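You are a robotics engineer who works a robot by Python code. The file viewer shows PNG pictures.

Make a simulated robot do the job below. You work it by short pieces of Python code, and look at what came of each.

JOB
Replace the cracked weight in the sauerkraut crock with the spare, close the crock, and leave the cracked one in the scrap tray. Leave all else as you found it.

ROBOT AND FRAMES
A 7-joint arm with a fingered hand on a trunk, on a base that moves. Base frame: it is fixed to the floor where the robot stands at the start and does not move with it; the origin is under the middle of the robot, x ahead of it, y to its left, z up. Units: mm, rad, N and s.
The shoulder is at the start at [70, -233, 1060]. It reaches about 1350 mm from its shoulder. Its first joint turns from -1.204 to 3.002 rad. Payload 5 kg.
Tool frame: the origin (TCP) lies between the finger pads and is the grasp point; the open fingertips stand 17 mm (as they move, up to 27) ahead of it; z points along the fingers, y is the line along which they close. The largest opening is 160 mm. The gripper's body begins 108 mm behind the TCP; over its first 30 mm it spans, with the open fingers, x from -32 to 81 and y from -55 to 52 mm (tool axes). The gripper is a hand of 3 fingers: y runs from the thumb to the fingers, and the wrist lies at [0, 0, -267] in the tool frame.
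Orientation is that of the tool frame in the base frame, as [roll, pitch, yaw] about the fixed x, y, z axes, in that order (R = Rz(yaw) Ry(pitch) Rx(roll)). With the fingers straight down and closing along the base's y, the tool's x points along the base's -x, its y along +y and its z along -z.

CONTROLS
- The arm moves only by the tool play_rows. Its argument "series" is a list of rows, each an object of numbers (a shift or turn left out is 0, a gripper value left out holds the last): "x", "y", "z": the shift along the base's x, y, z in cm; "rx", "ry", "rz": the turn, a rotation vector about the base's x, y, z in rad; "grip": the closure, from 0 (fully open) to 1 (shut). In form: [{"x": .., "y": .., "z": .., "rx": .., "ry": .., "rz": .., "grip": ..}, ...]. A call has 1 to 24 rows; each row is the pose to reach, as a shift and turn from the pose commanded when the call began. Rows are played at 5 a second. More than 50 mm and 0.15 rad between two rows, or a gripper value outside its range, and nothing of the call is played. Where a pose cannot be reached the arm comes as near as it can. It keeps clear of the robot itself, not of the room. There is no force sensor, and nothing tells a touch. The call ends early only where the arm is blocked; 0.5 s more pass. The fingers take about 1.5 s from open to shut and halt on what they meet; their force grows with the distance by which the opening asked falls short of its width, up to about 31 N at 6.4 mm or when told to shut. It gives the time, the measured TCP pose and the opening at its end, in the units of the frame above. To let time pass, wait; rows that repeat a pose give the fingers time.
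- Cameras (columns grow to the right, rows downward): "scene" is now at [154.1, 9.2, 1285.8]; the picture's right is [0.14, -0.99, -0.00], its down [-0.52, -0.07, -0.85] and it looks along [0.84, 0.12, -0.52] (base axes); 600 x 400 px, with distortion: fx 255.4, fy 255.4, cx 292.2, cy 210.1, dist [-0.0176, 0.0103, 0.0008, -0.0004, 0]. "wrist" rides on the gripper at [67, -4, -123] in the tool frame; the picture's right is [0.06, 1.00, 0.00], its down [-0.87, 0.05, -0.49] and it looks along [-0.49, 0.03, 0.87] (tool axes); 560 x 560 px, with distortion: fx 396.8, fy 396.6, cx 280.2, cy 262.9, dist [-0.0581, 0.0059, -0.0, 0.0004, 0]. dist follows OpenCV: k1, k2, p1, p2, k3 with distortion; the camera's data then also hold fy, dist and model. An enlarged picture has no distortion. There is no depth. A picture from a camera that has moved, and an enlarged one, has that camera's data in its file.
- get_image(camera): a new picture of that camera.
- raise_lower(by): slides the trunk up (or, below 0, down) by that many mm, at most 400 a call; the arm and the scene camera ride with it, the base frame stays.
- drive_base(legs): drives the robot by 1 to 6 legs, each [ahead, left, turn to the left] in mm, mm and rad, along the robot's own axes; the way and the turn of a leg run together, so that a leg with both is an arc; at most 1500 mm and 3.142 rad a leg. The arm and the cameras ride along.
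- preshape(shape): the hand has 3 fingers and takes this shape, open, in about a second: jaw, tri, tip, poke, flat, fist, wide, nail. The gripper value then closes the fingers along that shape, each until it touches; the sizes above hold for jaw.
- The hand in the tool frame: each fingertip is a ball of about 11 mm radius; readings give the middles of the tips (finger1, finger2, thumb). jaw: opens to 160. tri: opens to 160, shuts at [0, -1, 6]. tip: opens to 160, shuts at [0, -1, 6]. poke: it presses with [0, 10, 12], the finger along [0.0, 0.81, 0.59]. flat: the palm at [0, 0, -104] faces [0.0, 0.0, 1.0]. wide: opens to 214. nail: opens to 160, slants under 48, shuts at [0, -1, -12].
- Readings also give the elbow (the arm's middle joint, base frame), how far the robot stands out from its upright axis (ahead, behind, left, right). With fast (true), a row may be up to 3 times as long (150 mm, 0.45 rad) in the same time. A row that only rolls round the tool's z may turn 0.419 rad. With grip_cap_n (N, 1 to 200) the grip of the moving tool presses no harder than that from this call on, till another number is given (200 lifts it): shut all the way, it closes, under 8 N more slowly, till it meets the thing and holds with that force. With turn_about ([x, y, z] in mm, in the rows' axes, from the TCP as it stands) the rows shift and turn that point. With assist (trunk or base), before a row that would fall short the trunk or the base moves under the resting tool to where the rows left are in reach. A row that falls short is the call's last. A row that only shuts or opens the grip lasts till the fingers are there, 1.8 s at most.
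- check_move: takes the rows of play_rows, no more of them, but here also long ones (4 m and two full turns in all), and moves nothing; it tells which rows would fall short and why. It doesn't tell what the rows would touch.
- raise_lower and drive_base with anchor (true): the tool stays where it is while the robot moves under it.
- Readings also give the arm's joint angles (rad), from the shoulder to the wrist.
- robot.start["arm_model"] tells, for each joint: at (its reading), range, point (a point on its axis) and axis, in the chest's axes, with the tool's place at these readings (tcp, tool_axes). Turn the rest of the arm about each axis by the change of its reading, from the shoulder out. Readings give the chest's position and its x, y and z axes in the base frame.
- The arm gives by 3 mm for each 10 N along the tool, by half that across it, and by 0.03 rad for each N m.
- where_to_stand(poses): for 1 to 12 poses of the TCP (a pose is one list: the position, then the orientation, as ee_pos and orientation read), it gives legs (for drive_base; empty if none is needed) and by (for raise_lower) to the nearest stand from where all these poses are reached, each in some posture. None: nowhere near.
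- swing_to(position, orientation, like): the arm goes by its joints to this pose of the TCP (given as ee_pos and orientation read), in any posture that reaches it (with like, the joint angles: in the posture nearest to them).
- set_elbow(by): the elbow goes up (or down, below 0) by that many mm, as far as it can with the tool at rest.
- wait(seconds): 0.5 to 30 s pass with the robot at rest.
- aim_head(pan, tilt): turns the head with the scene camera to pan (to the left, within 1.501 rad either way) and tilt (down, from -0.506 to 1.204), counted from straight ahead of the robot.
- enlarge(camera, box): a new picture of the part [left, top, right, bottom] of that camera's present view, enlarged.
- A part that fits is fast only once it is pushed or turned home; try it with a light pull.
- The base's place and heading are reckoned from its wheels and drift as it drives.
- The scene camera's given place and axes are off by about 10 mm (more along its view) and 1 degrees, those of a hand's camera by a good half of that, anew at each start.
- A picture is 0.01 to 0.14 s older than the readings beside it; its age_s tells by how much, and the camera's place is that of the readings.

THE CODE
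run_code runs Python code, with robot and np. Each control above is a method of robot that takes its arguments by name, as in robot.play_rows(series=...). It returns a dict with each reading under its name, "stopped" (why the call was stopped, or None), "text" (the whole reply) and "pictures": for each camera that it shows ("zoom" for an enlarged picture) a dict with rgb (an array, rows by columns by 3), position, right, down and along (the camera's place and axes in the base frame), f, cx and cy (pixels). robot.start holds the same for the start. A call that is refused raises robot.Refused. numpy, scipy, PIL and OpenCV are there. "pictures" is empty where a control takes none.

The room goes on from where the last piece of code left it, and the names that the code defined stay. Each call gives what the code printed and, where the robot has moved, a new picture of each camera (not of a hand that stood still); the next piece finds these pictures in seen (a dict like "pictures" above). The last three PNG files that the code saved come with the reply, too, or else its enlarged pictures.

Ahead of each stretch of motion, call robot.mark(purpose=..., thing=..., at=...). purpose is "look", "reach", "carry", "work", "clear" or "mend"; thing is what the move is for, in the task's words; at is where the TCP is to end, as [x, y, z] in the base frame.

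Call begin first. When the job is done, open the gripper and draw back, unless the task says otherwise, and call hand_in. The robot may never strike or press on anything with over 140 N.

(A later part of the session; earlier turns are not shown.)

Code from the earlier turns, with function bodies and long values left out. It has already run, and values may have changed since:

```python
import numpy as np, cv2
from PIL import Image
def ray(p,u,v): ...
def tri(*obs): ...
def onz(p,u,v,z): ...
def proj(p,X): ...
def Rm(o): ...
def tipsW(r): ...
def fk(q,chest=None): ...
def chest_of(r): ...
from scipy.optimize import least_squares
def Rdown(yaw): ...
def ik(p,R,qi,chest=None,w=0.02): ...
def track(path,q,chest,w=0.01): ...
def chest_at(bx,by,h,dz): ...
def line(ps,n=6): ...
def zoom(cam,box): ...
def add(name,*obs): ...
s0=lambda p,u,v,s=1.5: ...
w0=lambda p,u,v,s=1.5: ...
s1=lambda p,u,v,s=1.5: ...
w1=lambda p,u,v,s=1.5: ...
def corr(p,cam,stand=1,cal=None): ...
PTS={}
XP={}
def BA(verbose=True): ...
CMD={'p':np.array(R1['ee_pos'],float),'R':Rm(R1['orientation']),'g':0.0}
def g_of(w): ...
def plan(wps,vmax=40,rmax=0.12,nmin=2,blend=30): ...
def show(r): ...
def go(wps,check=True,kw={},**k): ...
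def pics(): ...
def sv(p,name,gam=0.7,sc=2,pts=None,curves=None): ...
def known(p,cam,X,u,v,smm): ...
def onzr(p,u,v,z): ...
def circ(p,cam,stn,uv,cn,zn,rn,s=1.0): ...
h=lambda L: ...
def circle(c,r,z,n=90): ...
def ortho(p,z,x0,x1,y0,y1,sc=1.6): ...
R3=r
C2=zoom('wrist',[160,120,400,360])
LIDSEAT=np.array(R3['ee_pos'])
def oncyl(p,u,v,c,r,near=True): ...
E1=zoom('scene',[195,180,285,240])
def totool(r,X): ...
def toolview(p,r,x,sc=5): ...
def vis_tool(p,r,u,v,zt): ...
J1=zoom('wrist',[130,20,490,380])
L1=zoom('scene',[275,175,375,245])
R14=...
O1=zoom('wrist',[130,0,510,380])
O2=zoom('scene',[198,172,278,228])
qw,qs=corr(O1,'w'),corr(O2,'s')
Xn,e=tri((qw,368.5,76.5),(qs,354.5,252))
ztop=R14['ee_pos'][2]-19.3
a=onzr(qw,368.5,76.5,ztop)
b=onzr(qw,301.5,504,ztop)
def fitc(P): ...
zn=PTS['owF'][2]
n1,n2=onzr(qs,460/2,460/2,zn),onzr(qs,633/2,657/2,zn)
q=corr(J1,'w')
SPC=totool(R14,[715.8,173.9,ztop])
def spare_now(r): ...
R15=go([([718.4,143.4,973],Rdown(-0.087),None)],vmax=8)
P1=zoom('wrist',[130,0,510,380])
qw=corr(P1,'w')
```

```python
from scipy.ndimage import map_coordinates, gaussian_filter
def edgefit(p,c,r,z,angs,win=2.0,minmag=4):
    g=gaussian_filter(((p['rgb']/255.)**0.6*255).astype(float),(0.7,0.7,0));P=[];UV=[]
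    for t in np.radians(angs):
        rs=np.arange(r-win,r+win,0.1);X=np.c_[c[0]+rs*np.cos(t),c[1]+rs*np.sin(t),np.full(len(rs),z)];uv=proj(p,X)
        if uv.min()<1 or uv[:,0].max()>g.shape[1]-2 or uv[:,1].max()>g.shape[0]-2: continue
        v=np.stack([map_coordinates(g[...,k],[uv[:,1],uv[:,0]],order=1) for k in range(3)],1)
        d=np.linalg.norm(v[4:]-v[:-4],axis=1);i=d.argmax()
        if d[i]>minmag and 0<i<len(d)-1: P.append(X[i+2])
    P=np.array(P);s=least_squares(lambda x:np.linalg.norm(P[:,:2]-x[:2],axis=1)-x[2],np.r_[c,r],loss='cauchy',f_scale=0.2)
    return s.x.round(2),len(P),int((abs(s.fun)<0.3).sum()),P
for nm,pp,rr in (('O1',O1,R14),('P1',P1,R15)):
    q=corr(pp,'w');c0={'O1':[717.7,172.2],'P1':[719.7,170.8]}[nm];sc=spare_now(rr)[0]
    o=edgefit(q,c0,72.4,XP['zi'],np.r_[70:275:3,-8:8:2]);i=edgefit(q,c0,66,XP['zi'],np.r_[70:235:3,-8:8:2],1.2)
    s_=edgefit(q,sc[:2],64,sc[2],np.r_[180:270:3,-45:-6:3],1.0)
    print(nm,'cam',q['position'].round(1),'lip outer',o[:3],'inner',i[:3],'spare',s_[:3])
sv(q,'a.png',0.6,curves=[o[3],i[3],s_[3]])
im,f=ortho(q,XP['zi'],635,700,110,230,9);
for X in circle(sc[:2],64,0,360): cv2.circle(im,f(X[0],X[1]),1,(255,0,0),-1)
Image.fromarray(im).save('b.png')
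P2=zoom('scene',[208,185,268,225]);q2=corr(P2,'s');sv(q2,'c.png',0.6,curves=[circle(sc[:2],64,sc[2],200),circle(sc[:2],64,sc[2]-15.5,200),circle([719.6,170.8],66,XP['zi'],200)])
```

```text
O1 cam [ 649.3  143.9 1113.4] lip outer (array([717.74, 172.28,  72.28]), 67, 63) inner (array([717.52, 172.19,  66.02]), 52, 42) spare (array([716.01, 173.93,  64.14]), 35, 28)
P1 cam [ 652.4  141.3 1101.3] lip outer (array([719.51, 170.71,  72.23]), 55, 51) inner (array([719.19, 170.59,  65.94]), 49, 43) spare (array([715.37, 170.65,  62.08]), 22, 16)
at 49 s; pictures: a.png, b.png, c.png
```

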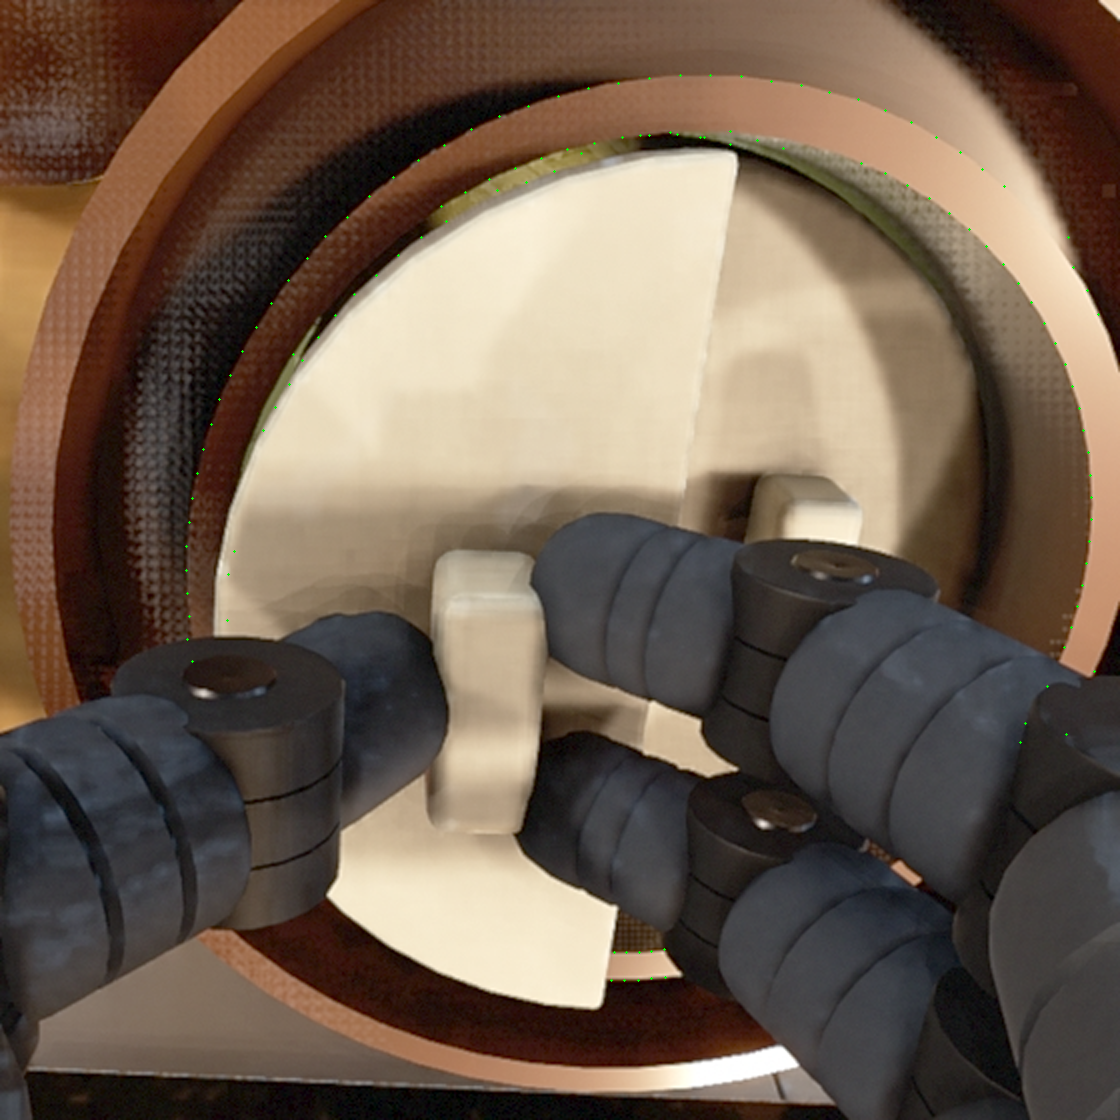

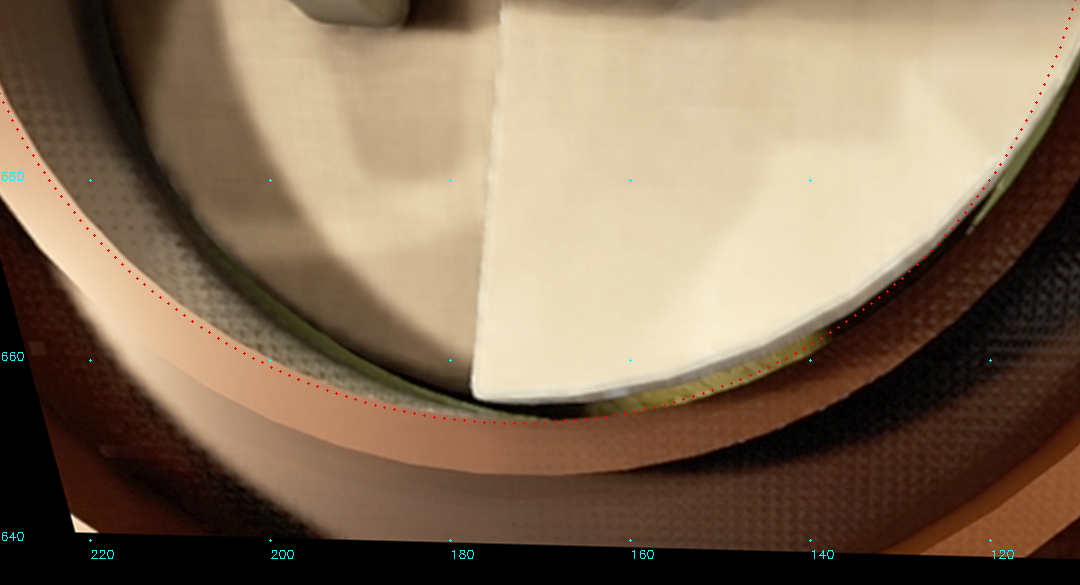

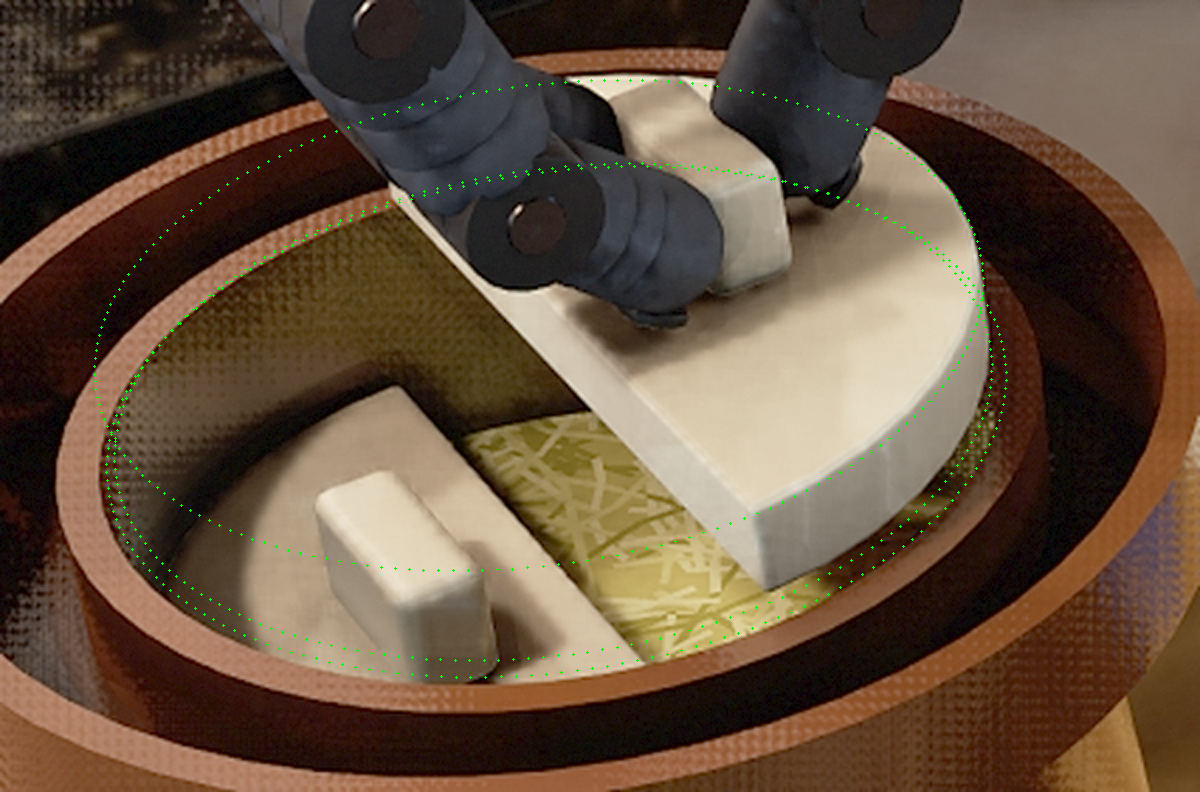

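```python
def camT(p):
    T=np.eye(4);T[:3,:3]=np.stack([p['right'],p['down'],p['along']],1);T[:3,3]=p['position'];return T
TO=camT(corr(O1,'w'))
def spare_pic(p):
    M=camT(corr(p,'w'))@np.linalg.inv(TO)
    c=(M@[716.0,173.9,967.3,1])[:3];a2=(M@np.r_[a,1])[:3];b2=(M@np.r_[b,1])[:3]
    return c.round(1),a2.round(1),b2.round(1),round(float(np.arctan2((b2-a2)[1],(b2-a2)[0])),3)
print(spare_pic(P1),'bore',i[0],o[0])
q=corr(P2,'s');print('neighbour edge',onzr(q,398/2,386/2,zn),onzr(q,642/2,660/2,zn),'bore (scene)',edgefit(q,[718,172.5],72,XP['zi'],np.r_[20:230:3],2)[:3])
```

```text
(array([719.6, 170.1, 955.1]), array([655.5, 173.5, 955.3]), array([782.7, 164.3, 955. ]), -0.072) bore [719.19 170.59  65.94] [719.51 170.71  72.23]
neighbour edge [780.90862027 169.89214494 906.70794741] [693.24803498 176.75163049 906.70794741] bore (scene) (array([718.78, 172.41,  72.13]), 70, 68)
at 49 s; pictures: none, as the robot has not moved
```

```python
R16=go([([718.3,144.4,968],None,None),([718.3,144.4,923.3],None,None)],vmax=7,blend=2)
S16,W16=pics()
Q1=zoom('wrist',[130,0,510,380]);Q2=zoom('scene',[208,185,268,225]);sv(Q1,'a.png',0.6);sv(Q2,'b.png',0.6)
print(spare_pic(Q1))
```

```text
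stopped None t 51.0 pos [716.9, 144.4, 925.7] ori [3.138, -0.001, 3.052] w 15.4 
 tips [[15.4, 14.9, 4.4], [-15.4, 15.5, 4.9], [-0.6, -14.7, 3.2]] q [-0.761, 2.389, 0.653, 1.934, -1.093, 0.415, 1.105] elbow [383.0, -90.2, 1446.0] base [1.7, 511.4, -0.005]
(array([719.1, 171.4, 905.9]), array([655.1, 174.8, 906.1]), array([782.2, 165.6, 905.8]), -0.072)
at 51 s; pictures: scene, wrist, a.png, b.png
```

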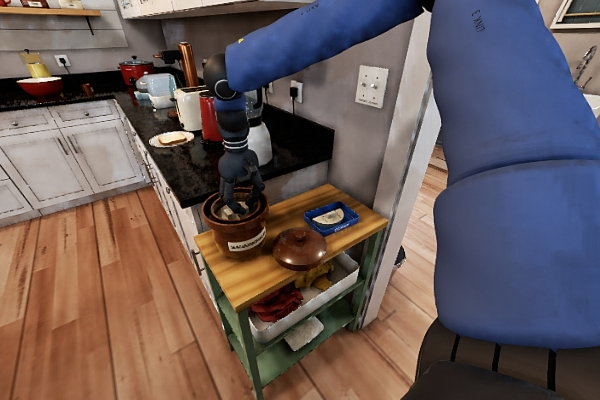

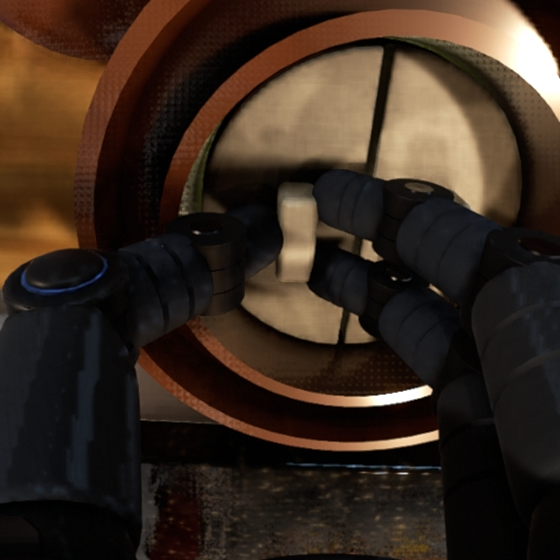

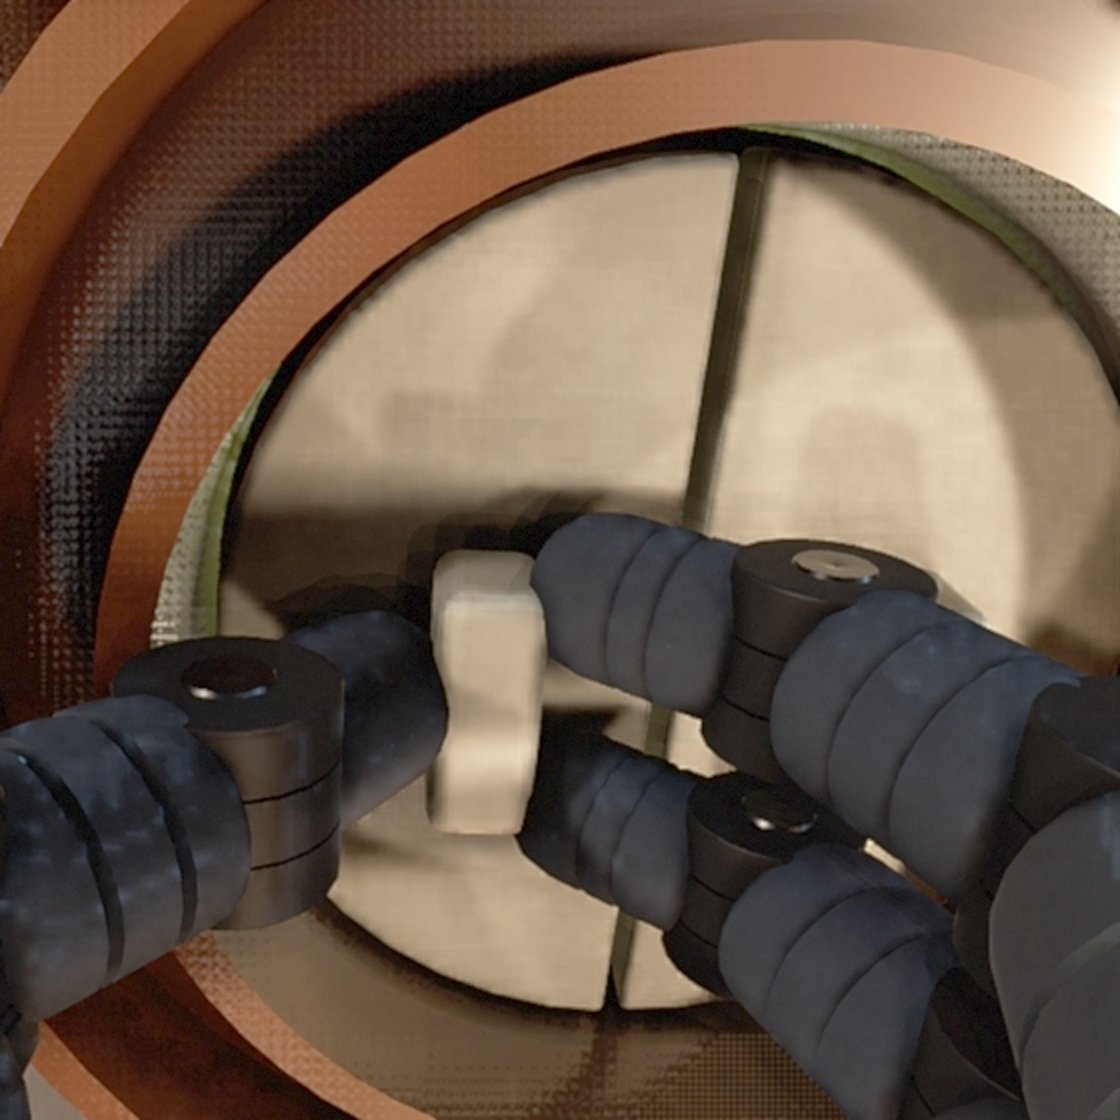

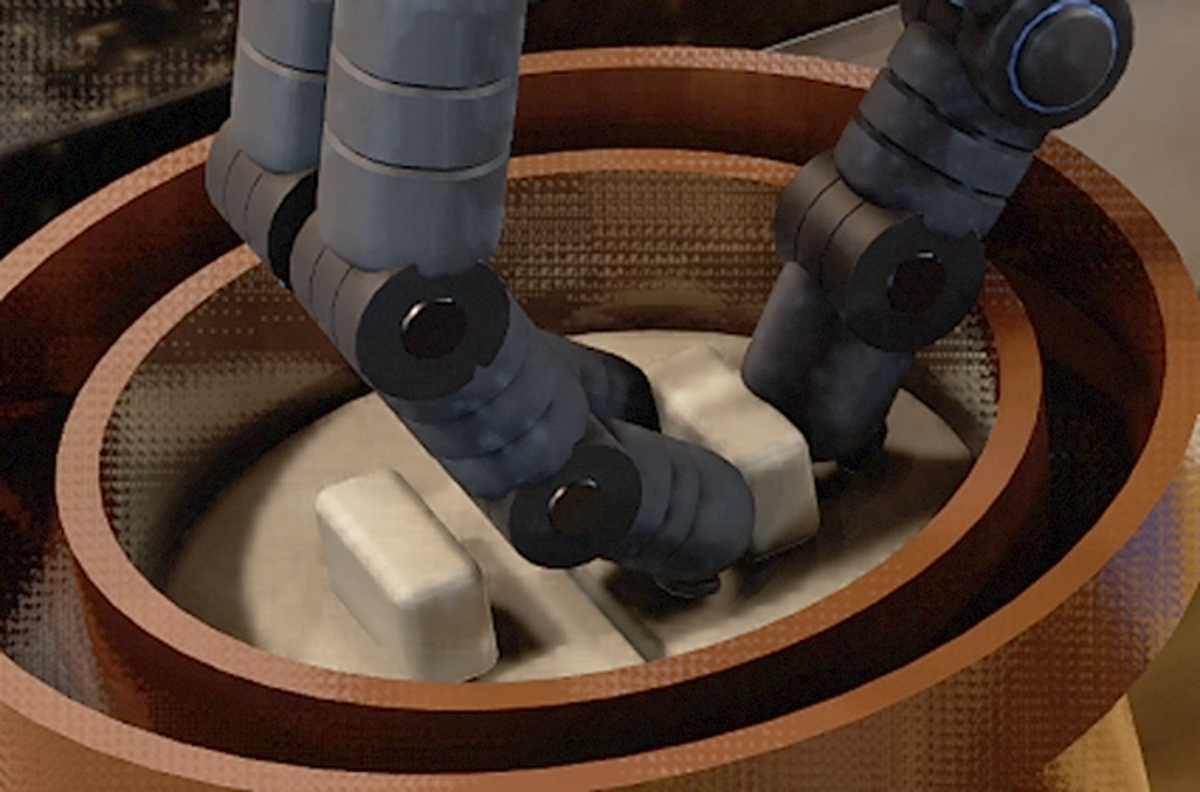

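```python
robot.mark(purpose='clear',thing='spare weight',at=[718,146,985])
g=g_of(22.5)
r=robot.play_rows(series=[{'z':-0.12},{'z':-0.12,'y':0.05,'grip':g},{'z':-0.05,'y':0.1,'grip':g},{'z':0.05,'y':0.12,'grip':g},{'z':0.1,'y':0.12,'grip':g}]);CMD['g']=g;CMD['p']=CMD['p']+[0,1.2,1.0];show(r);R17=r
Q3=zoom('wrist',[130,0,510,380]);sv(Q3,'a.png',0.6)
```

```text
stopped None t 52.7 pos [716.9, 146.8, 926.1] ori [3.139, 0.0, 3.052] w 22.8 
 tips [[15.0, 18.9, 5.4], [-14.9, 18.6, 4.9], [0.8, -19.3, 2.6]] q [-0.763, 2.395, 0.653, 1.932, -1.093, 0.417, 1.107] elbow [384.1, -88.4, 1447.3] base [1.7, 511.4, -0.005]
at 53 s; pictures: scene, wrist, a.png
```

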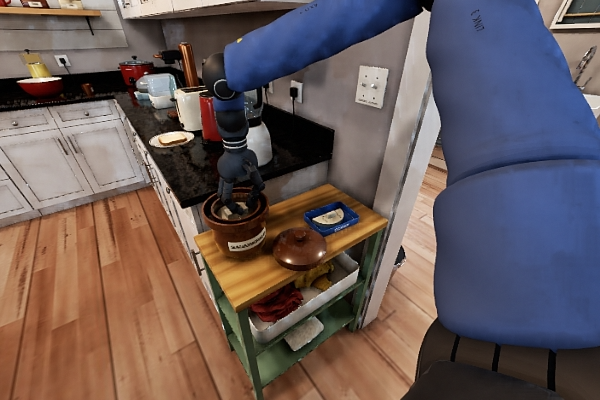

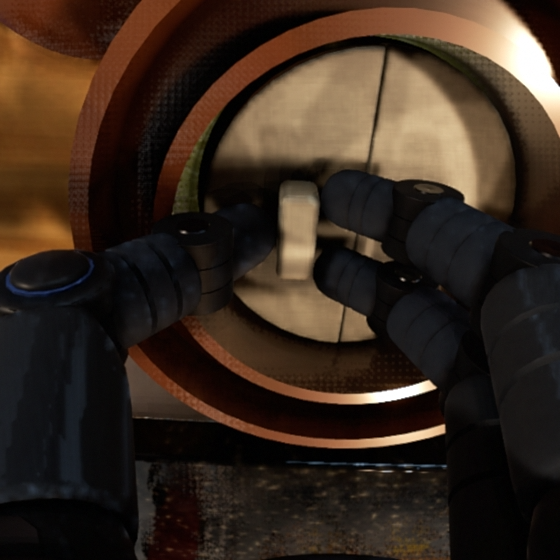

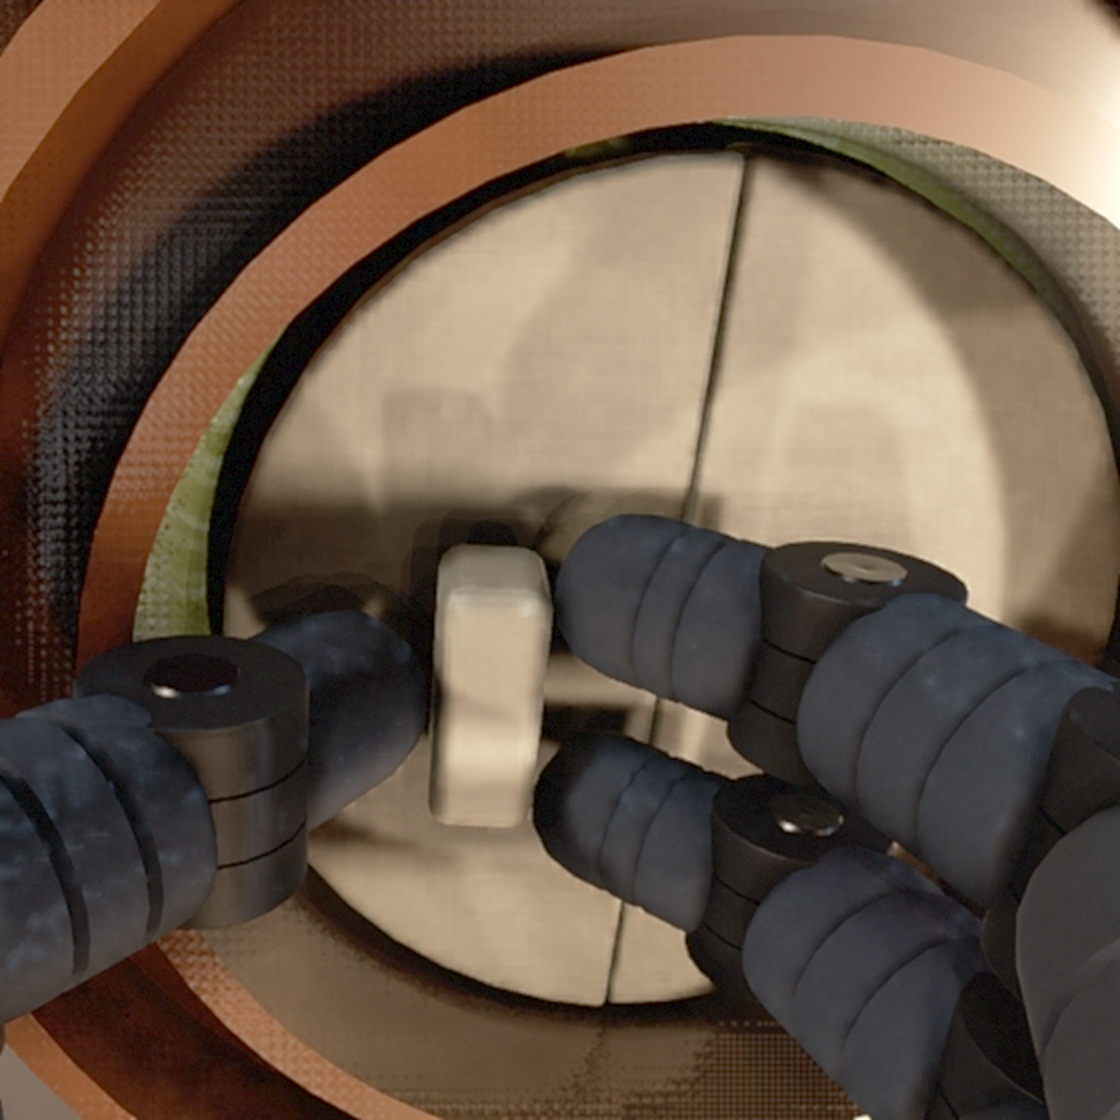

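```python
kz=PTS['knob'][2]-136.2
print('parked knob',onzr(corr(L1,'s'),307/2,657/2,kz))
robot.mark(purpose='reach',thing='crock lid',at=[574,46,846])
R18=go([([718.3,145.6,968],None,None),([690,122,990],Rdown(-0.06),g_of(40)),([596,60,982],Rdown(0),g_of(60)),([575,45,895],None,g_of(60))],vmax=30,blend=16)
S18,W18=pics()
T1=zoom('scene',[198,180,278,233]);T2=zoom('wrist',[150,80,430,360]);sv(T1,'a.png',0.7);sv(T2,'b.png',0.6)
```

```text
parked knob [575.75199992  45.61800625 853.4242214 ]
stopped None t 55.7 pos [572.2, 45.9, 895.1] ori [3.14, 0.001, 3.141] w 58.2 
 tips [[14.1, 40.3, 7.7], [-14.9, 39.3, 6.6], [-0.7, -42.0, 6.0]] q [-0.525, 2.103, 0.443, 2.192, -1.182, 0.278, 0.929] elbow [247.6, -199.1, 1401.4] base [1.7, 511.4, -0.005]
at 56 s; pictures: scene, wrist, a.png, b.png
```

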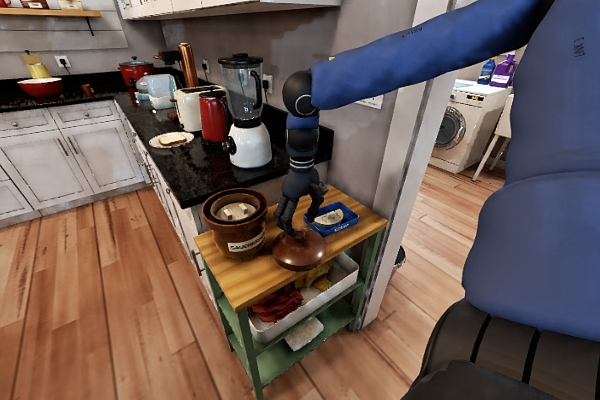

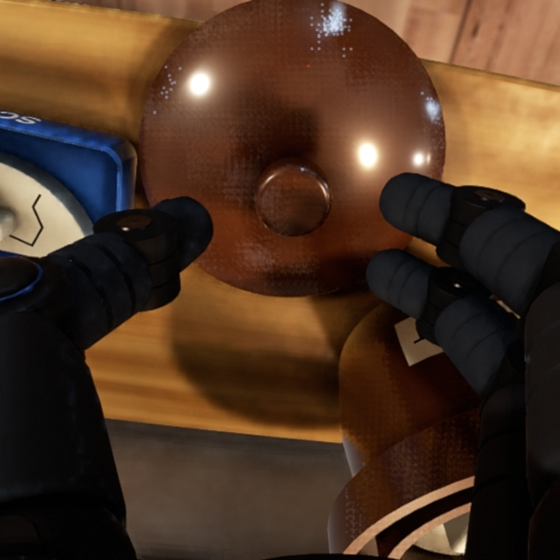

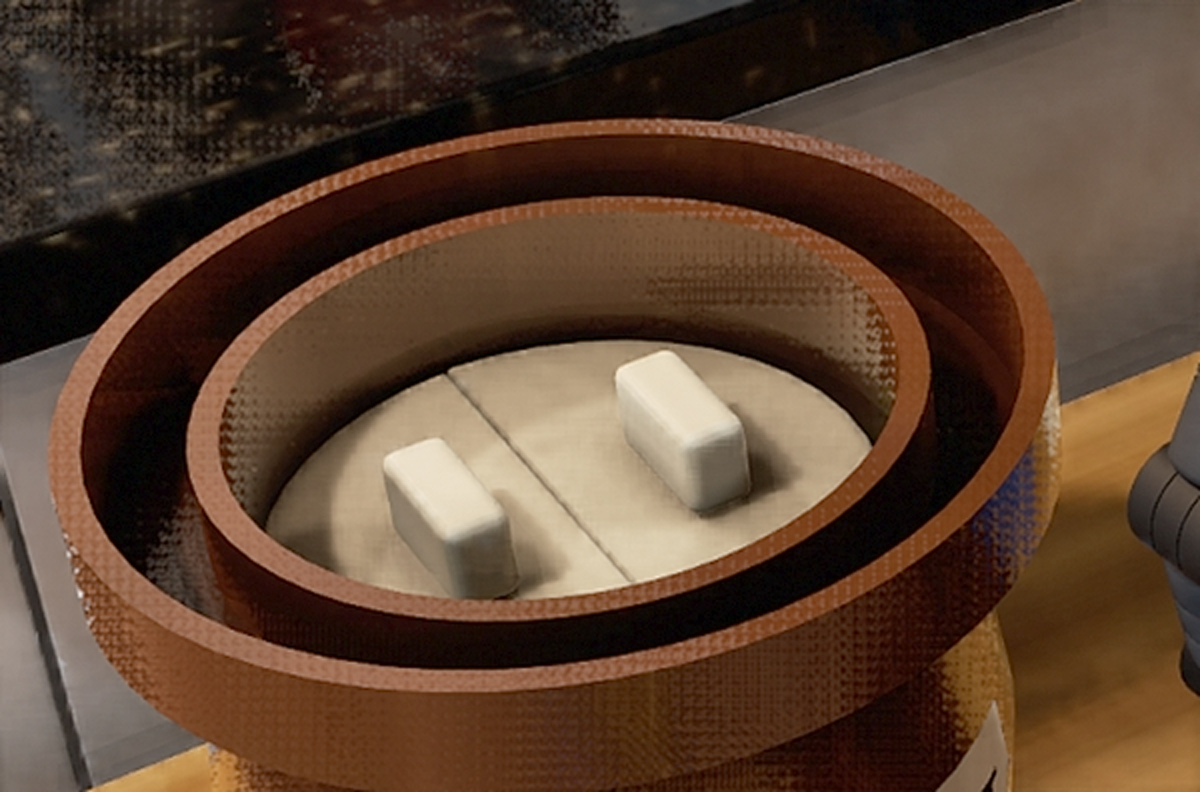

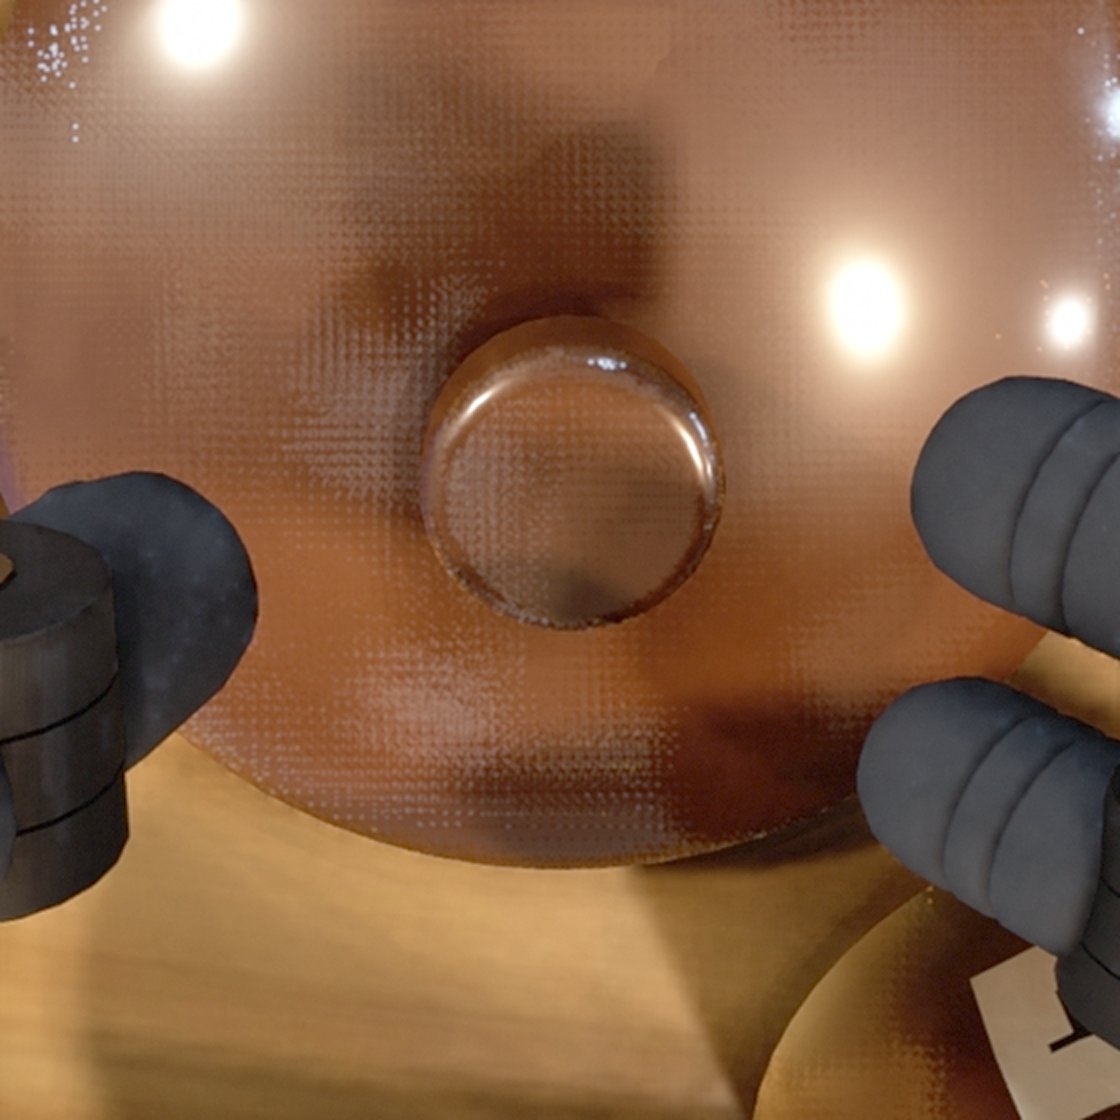

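```python
k=onzr(corr(T2,'w'),571/2,494/2,kz);print('knob',k,'first grasp',totool(R3,onzr(corr(C2,'w'),320,309,PTS['knob'][2])))
err=np.array(R18['ee_pos'])-CMD['p'];print(err)
tgt=np.r_[k[0]-1.0,k[1]-3.0,846.2]-err*[0.8,0.5,1];print(tgt)
assert np.linalg.norm(tgt[:2]-[575,44])<6
go([(tgt+[0,0,20],None,None),(tgt,None,None)],vmax=16,blend=5)
r=robot.play_rows(series=[{'grip':1.0}]);CMD['g']=1.0;show(r);R19=r
U1=zoom('wrist',[160,120,400,360]);sv(U1,'a.png',0.5)
```

```text
knob [573.80555646  46.86911051 853.4242214 ] first grasp [-0.7  2.9 -7.2]
[-2.8  0.9  0.1]
[575.04555646  43.41911051 846.1       ]
stopped None t 57.2 pos [572.0, 44.1, 846.6] ori [3.14, -0.001, 3.141] w 58.2 
 tips [[14.1, 40.3, 7.7], [-14.9, 39.3, 6.6], [-0.7, -42.0, 6.0]] q [-0.611, 2.096, 0.431, 2.189, -1.127, 0.201, 0.929] elbow [265.1, -202.2, 1383.7] base [1.7, 511.4, -0.005]
stopped None t 58.9 pos [572.1, 44.4, 846.8] ori [3.14, 0.001, 3.141] w 25.7 
 tips [[14.8, 20.7, 5.5], [-15.0, 24.9, 5.9], [-0.2, -25.1, 5.0]] q [-0.611, 2.096, 0.431, 2.189, -1.126, 0.201, 0.929] elbow [265.1, -202.2, 1383.7] base [1.7, 511.4, -0.005]
at 59 s; pictures: scene, wrist, a.png
```

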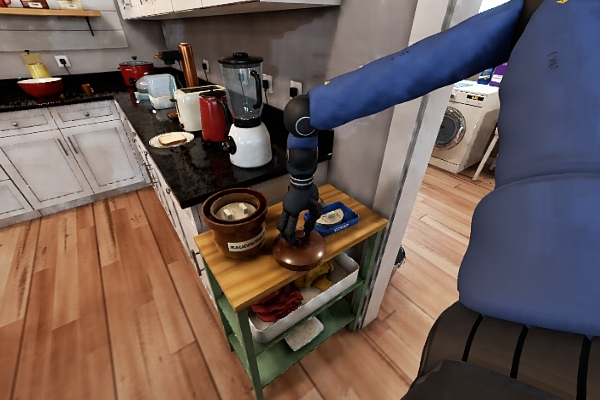

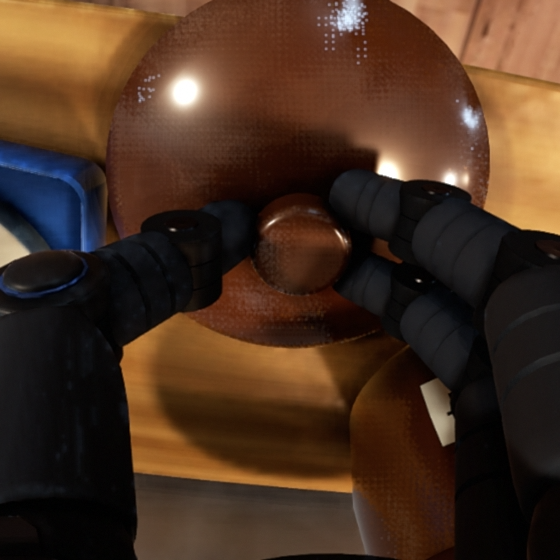

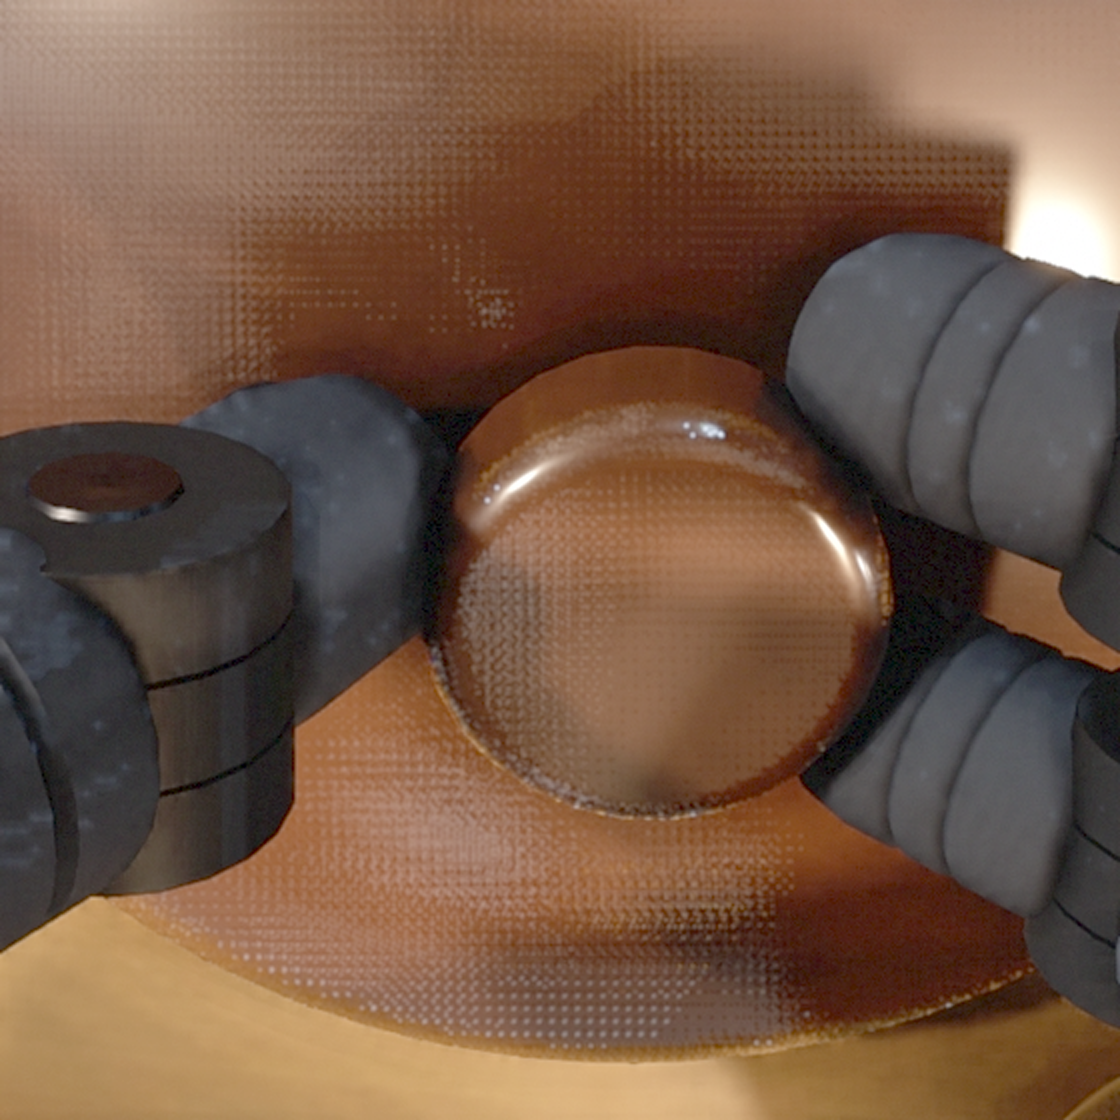

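```python
robot.mark(purpose='carry',thing='crock lid',at=[717,168,982])
R20=go([([574,43,1005],None,None),([590,56,1040],None,None),([712,160,1045],None,None),([719.3,167,1018],None,None)],vmax=32,blend=16)
S20,W20=pics()
V1=zoom('scene',[192,168,282,238]);V2=zoom('wrist',[70,0,530,400])
q=corr(V2,'w');zl=R20['ee_pos'][2]-42.5
lid=edgefit(q,np.array(R20['ee_pos'][:2])+[1.7,4.2],85,zl,np.r_[85:150:3,205:275:3,-30:15:3],3);print('lid',lid[:3])
rim=edgefit(q,[718.7,171.5],97,XP['zr'],np.r_[85:150:3,205:275:3],3);print('rim',rim[:3])
sv(q,'a.png',0.6,curves=[lid[3],rim[3]])
sv(corr(V1,'s'),'b.png',0.7,curves=[circle(lid[0][:2],85,zl-25,150),circle([718.7,172],90.6,XP['zr'],150)])
```

```text
stopped None t 62.4 pos [718.6, 168.3, 1019.7] ori [-3.141, -0.001, 3.141] w 24.2 
 tips [[14.8, 20.7, 5.5], [-15.0, 24.9, 5.9], [-0.4, -23.2, 4.1]] q [-0.653, 2.443, 0.686, 1.906, -1.162, 0.546, 1.012] elbow [361.7, -68.7, 1494.0] base [1.7, 511.4, -0.005]
lid (array([718.77, 170.65,  85.42]), 48, 24)
rim (array([718.08, 172.75,  97.34]), 39, 20)
at 62 s; pictures: scene, wrist, a.png, b.png
```

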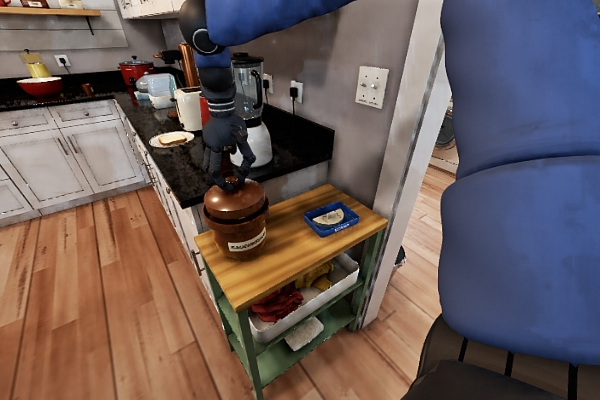

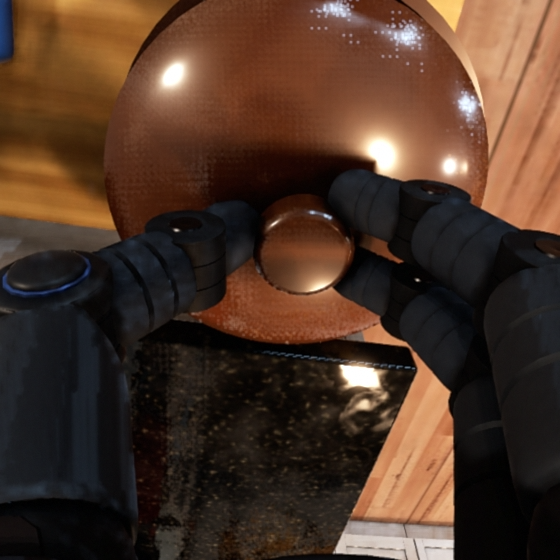

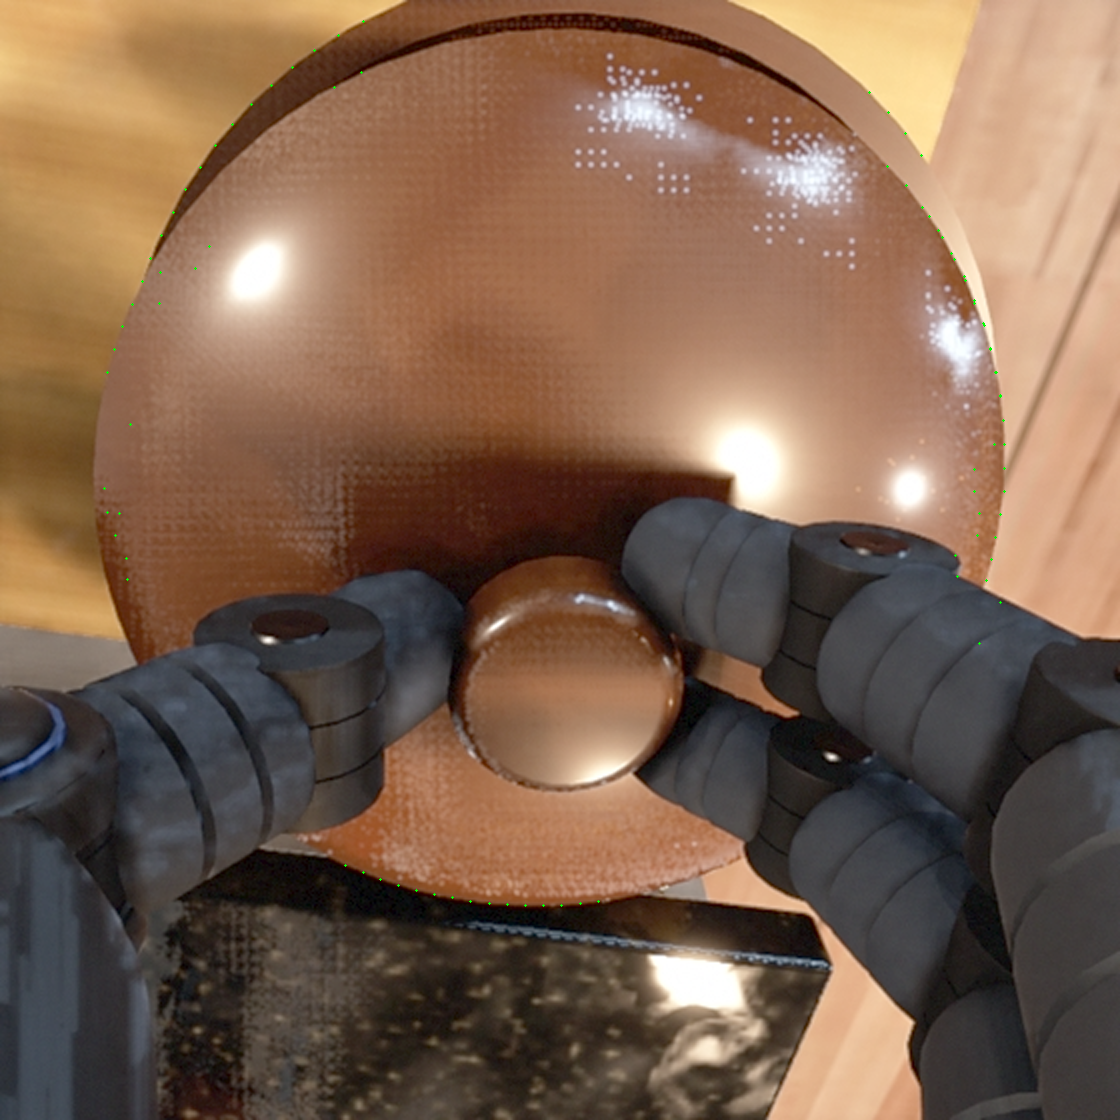

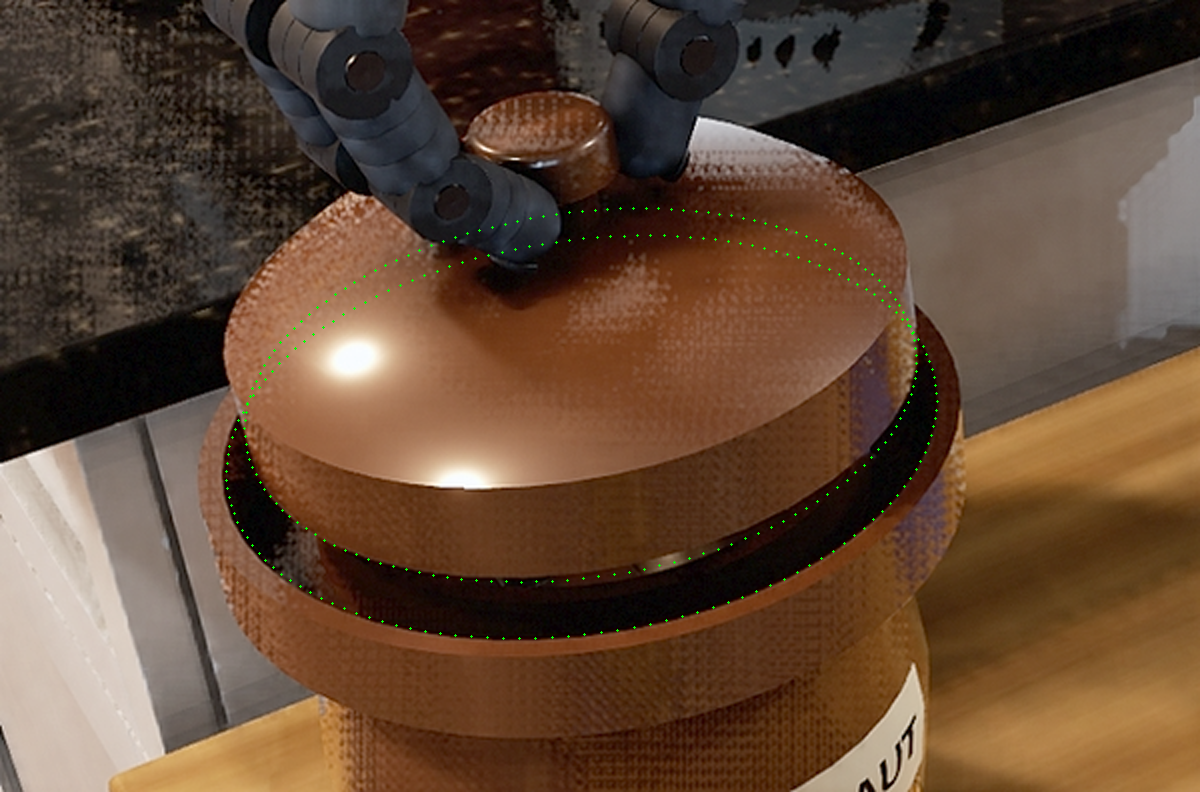

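```python
R21=go([([719.3,169.3,1011],None,None),([719.5,169.3,979.5],None,None)],vmax=9,blend=3)
X1=zoom('scene',[192,172,282,242]);sv(X1,'a.png',0.7)
print(LIDSEAT)
```

```text
stopped None t 64.0 pos [717.5, 170.3, 982.7] ori [3.138, 0.003, 3.141] w 24.3 
 tips [[14.8, 20.7, 5.5], [-15.0, 24.9, 5.9], [-0.4, -23.2, 4.1]] q [-0.696, 2.433, 0.675, 1.929, -1.119, 0.494, 1.042] elbow [373.0, -71.3, 1480.5] base [1.7, 511.4, -0.005]
[716.2 172.  982.4]
at 64 s; pictures: scene, wrist, a.png
```

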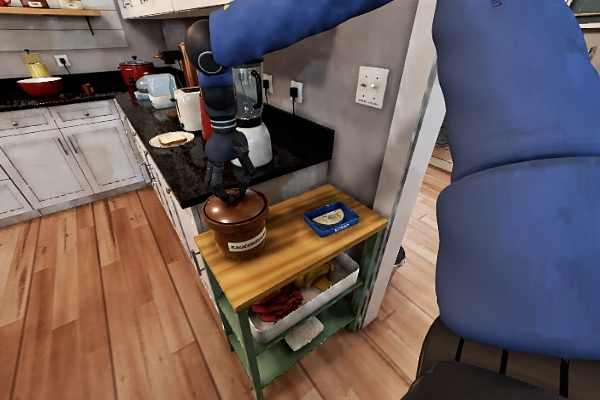

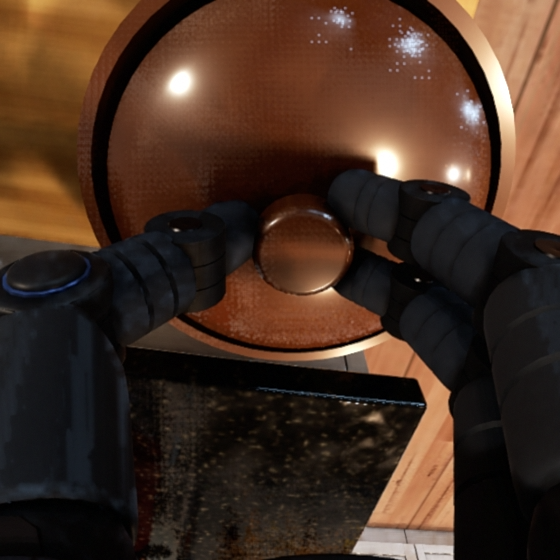

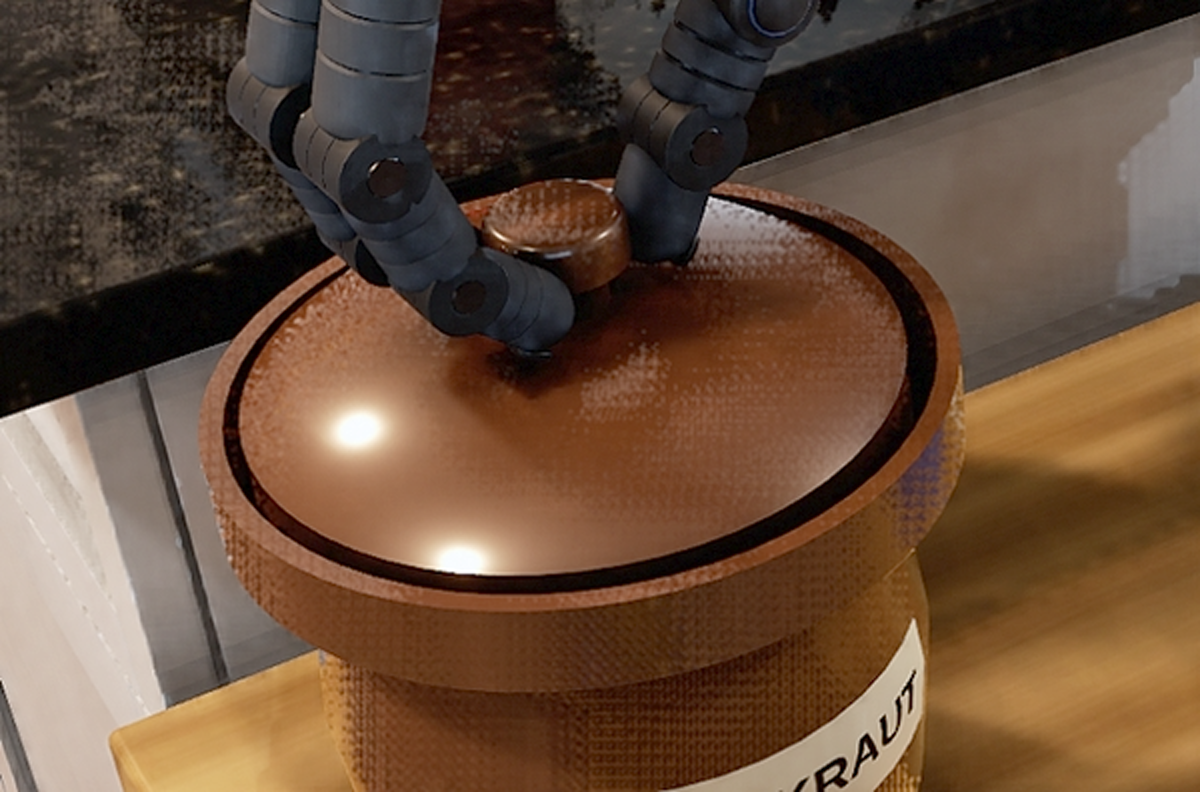

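```python
robot.mark(purpose='clear',thing='crock lid',at=[540,170,1130])
r=robot.play_rows(series=[{'z':0.1,'grip':g_of(40)},{'z':0.2,'grip':g_of(62)},{'z':0.25,'grip':g_of(62)},{'z':0.3,'grip':g_of(62)}]);CMD['g']=g_of(62);CMD['p']=CMD['p']+[0,0,3];show(r)
assert r['width']>45
R22=go([([719,169.5,1050],None,g_of(85)),([540,150,1130],None,0.0)],vmax=32,blend=22)
S22,W22=pics()
Y1=zoom('scene',[180,175,400,320]);Y2=zoom('scene',[180,180,300,260]);Y3=zoom('scene',[295,195,365,241])
sv(Y1,'a.png',0.8);sv(Y2,'b.png',0.8,curves=[circle([718.5,172.3],85,XP['zr']+0.5,120)]);sv(Y3,'c.png',0.8)
```

```text
stopped None t 65.3 pos [718.2, 169.7, 983.4] ori [3.14, 0.001, 3.141] w 60.8 
 tips [[14.5, 40.6, 6.8], [-14.7, 40.9, 6.7], [1.0, -41.7, 4.9]] q [-0.696, 2.436, 0.675, 1.927, -1.121, 0.497, 1.04] elbow [374.1, -69.8, 1482.4] base [1.7, 511.4, -0.005]
stopped None t 67.9 pos [539.0, 150.4, 1132.1] ori [3.14, 0.003, 3.141] w 159.0 
 tips [[15.8, 90.8, 6.5], [-14.1, 91.1, 5.8], [-0.5, -91.3, 4.7]] q [-0.229, 2.323, 0.611, 2.211, -1.271, 0.723, 1.08] elbow [187.1, -118.3, 1540.2] base [1.7, 511.4, -0.005]
at 68 s; pictures: scene, wrist, a.png, b.png, c.png
```

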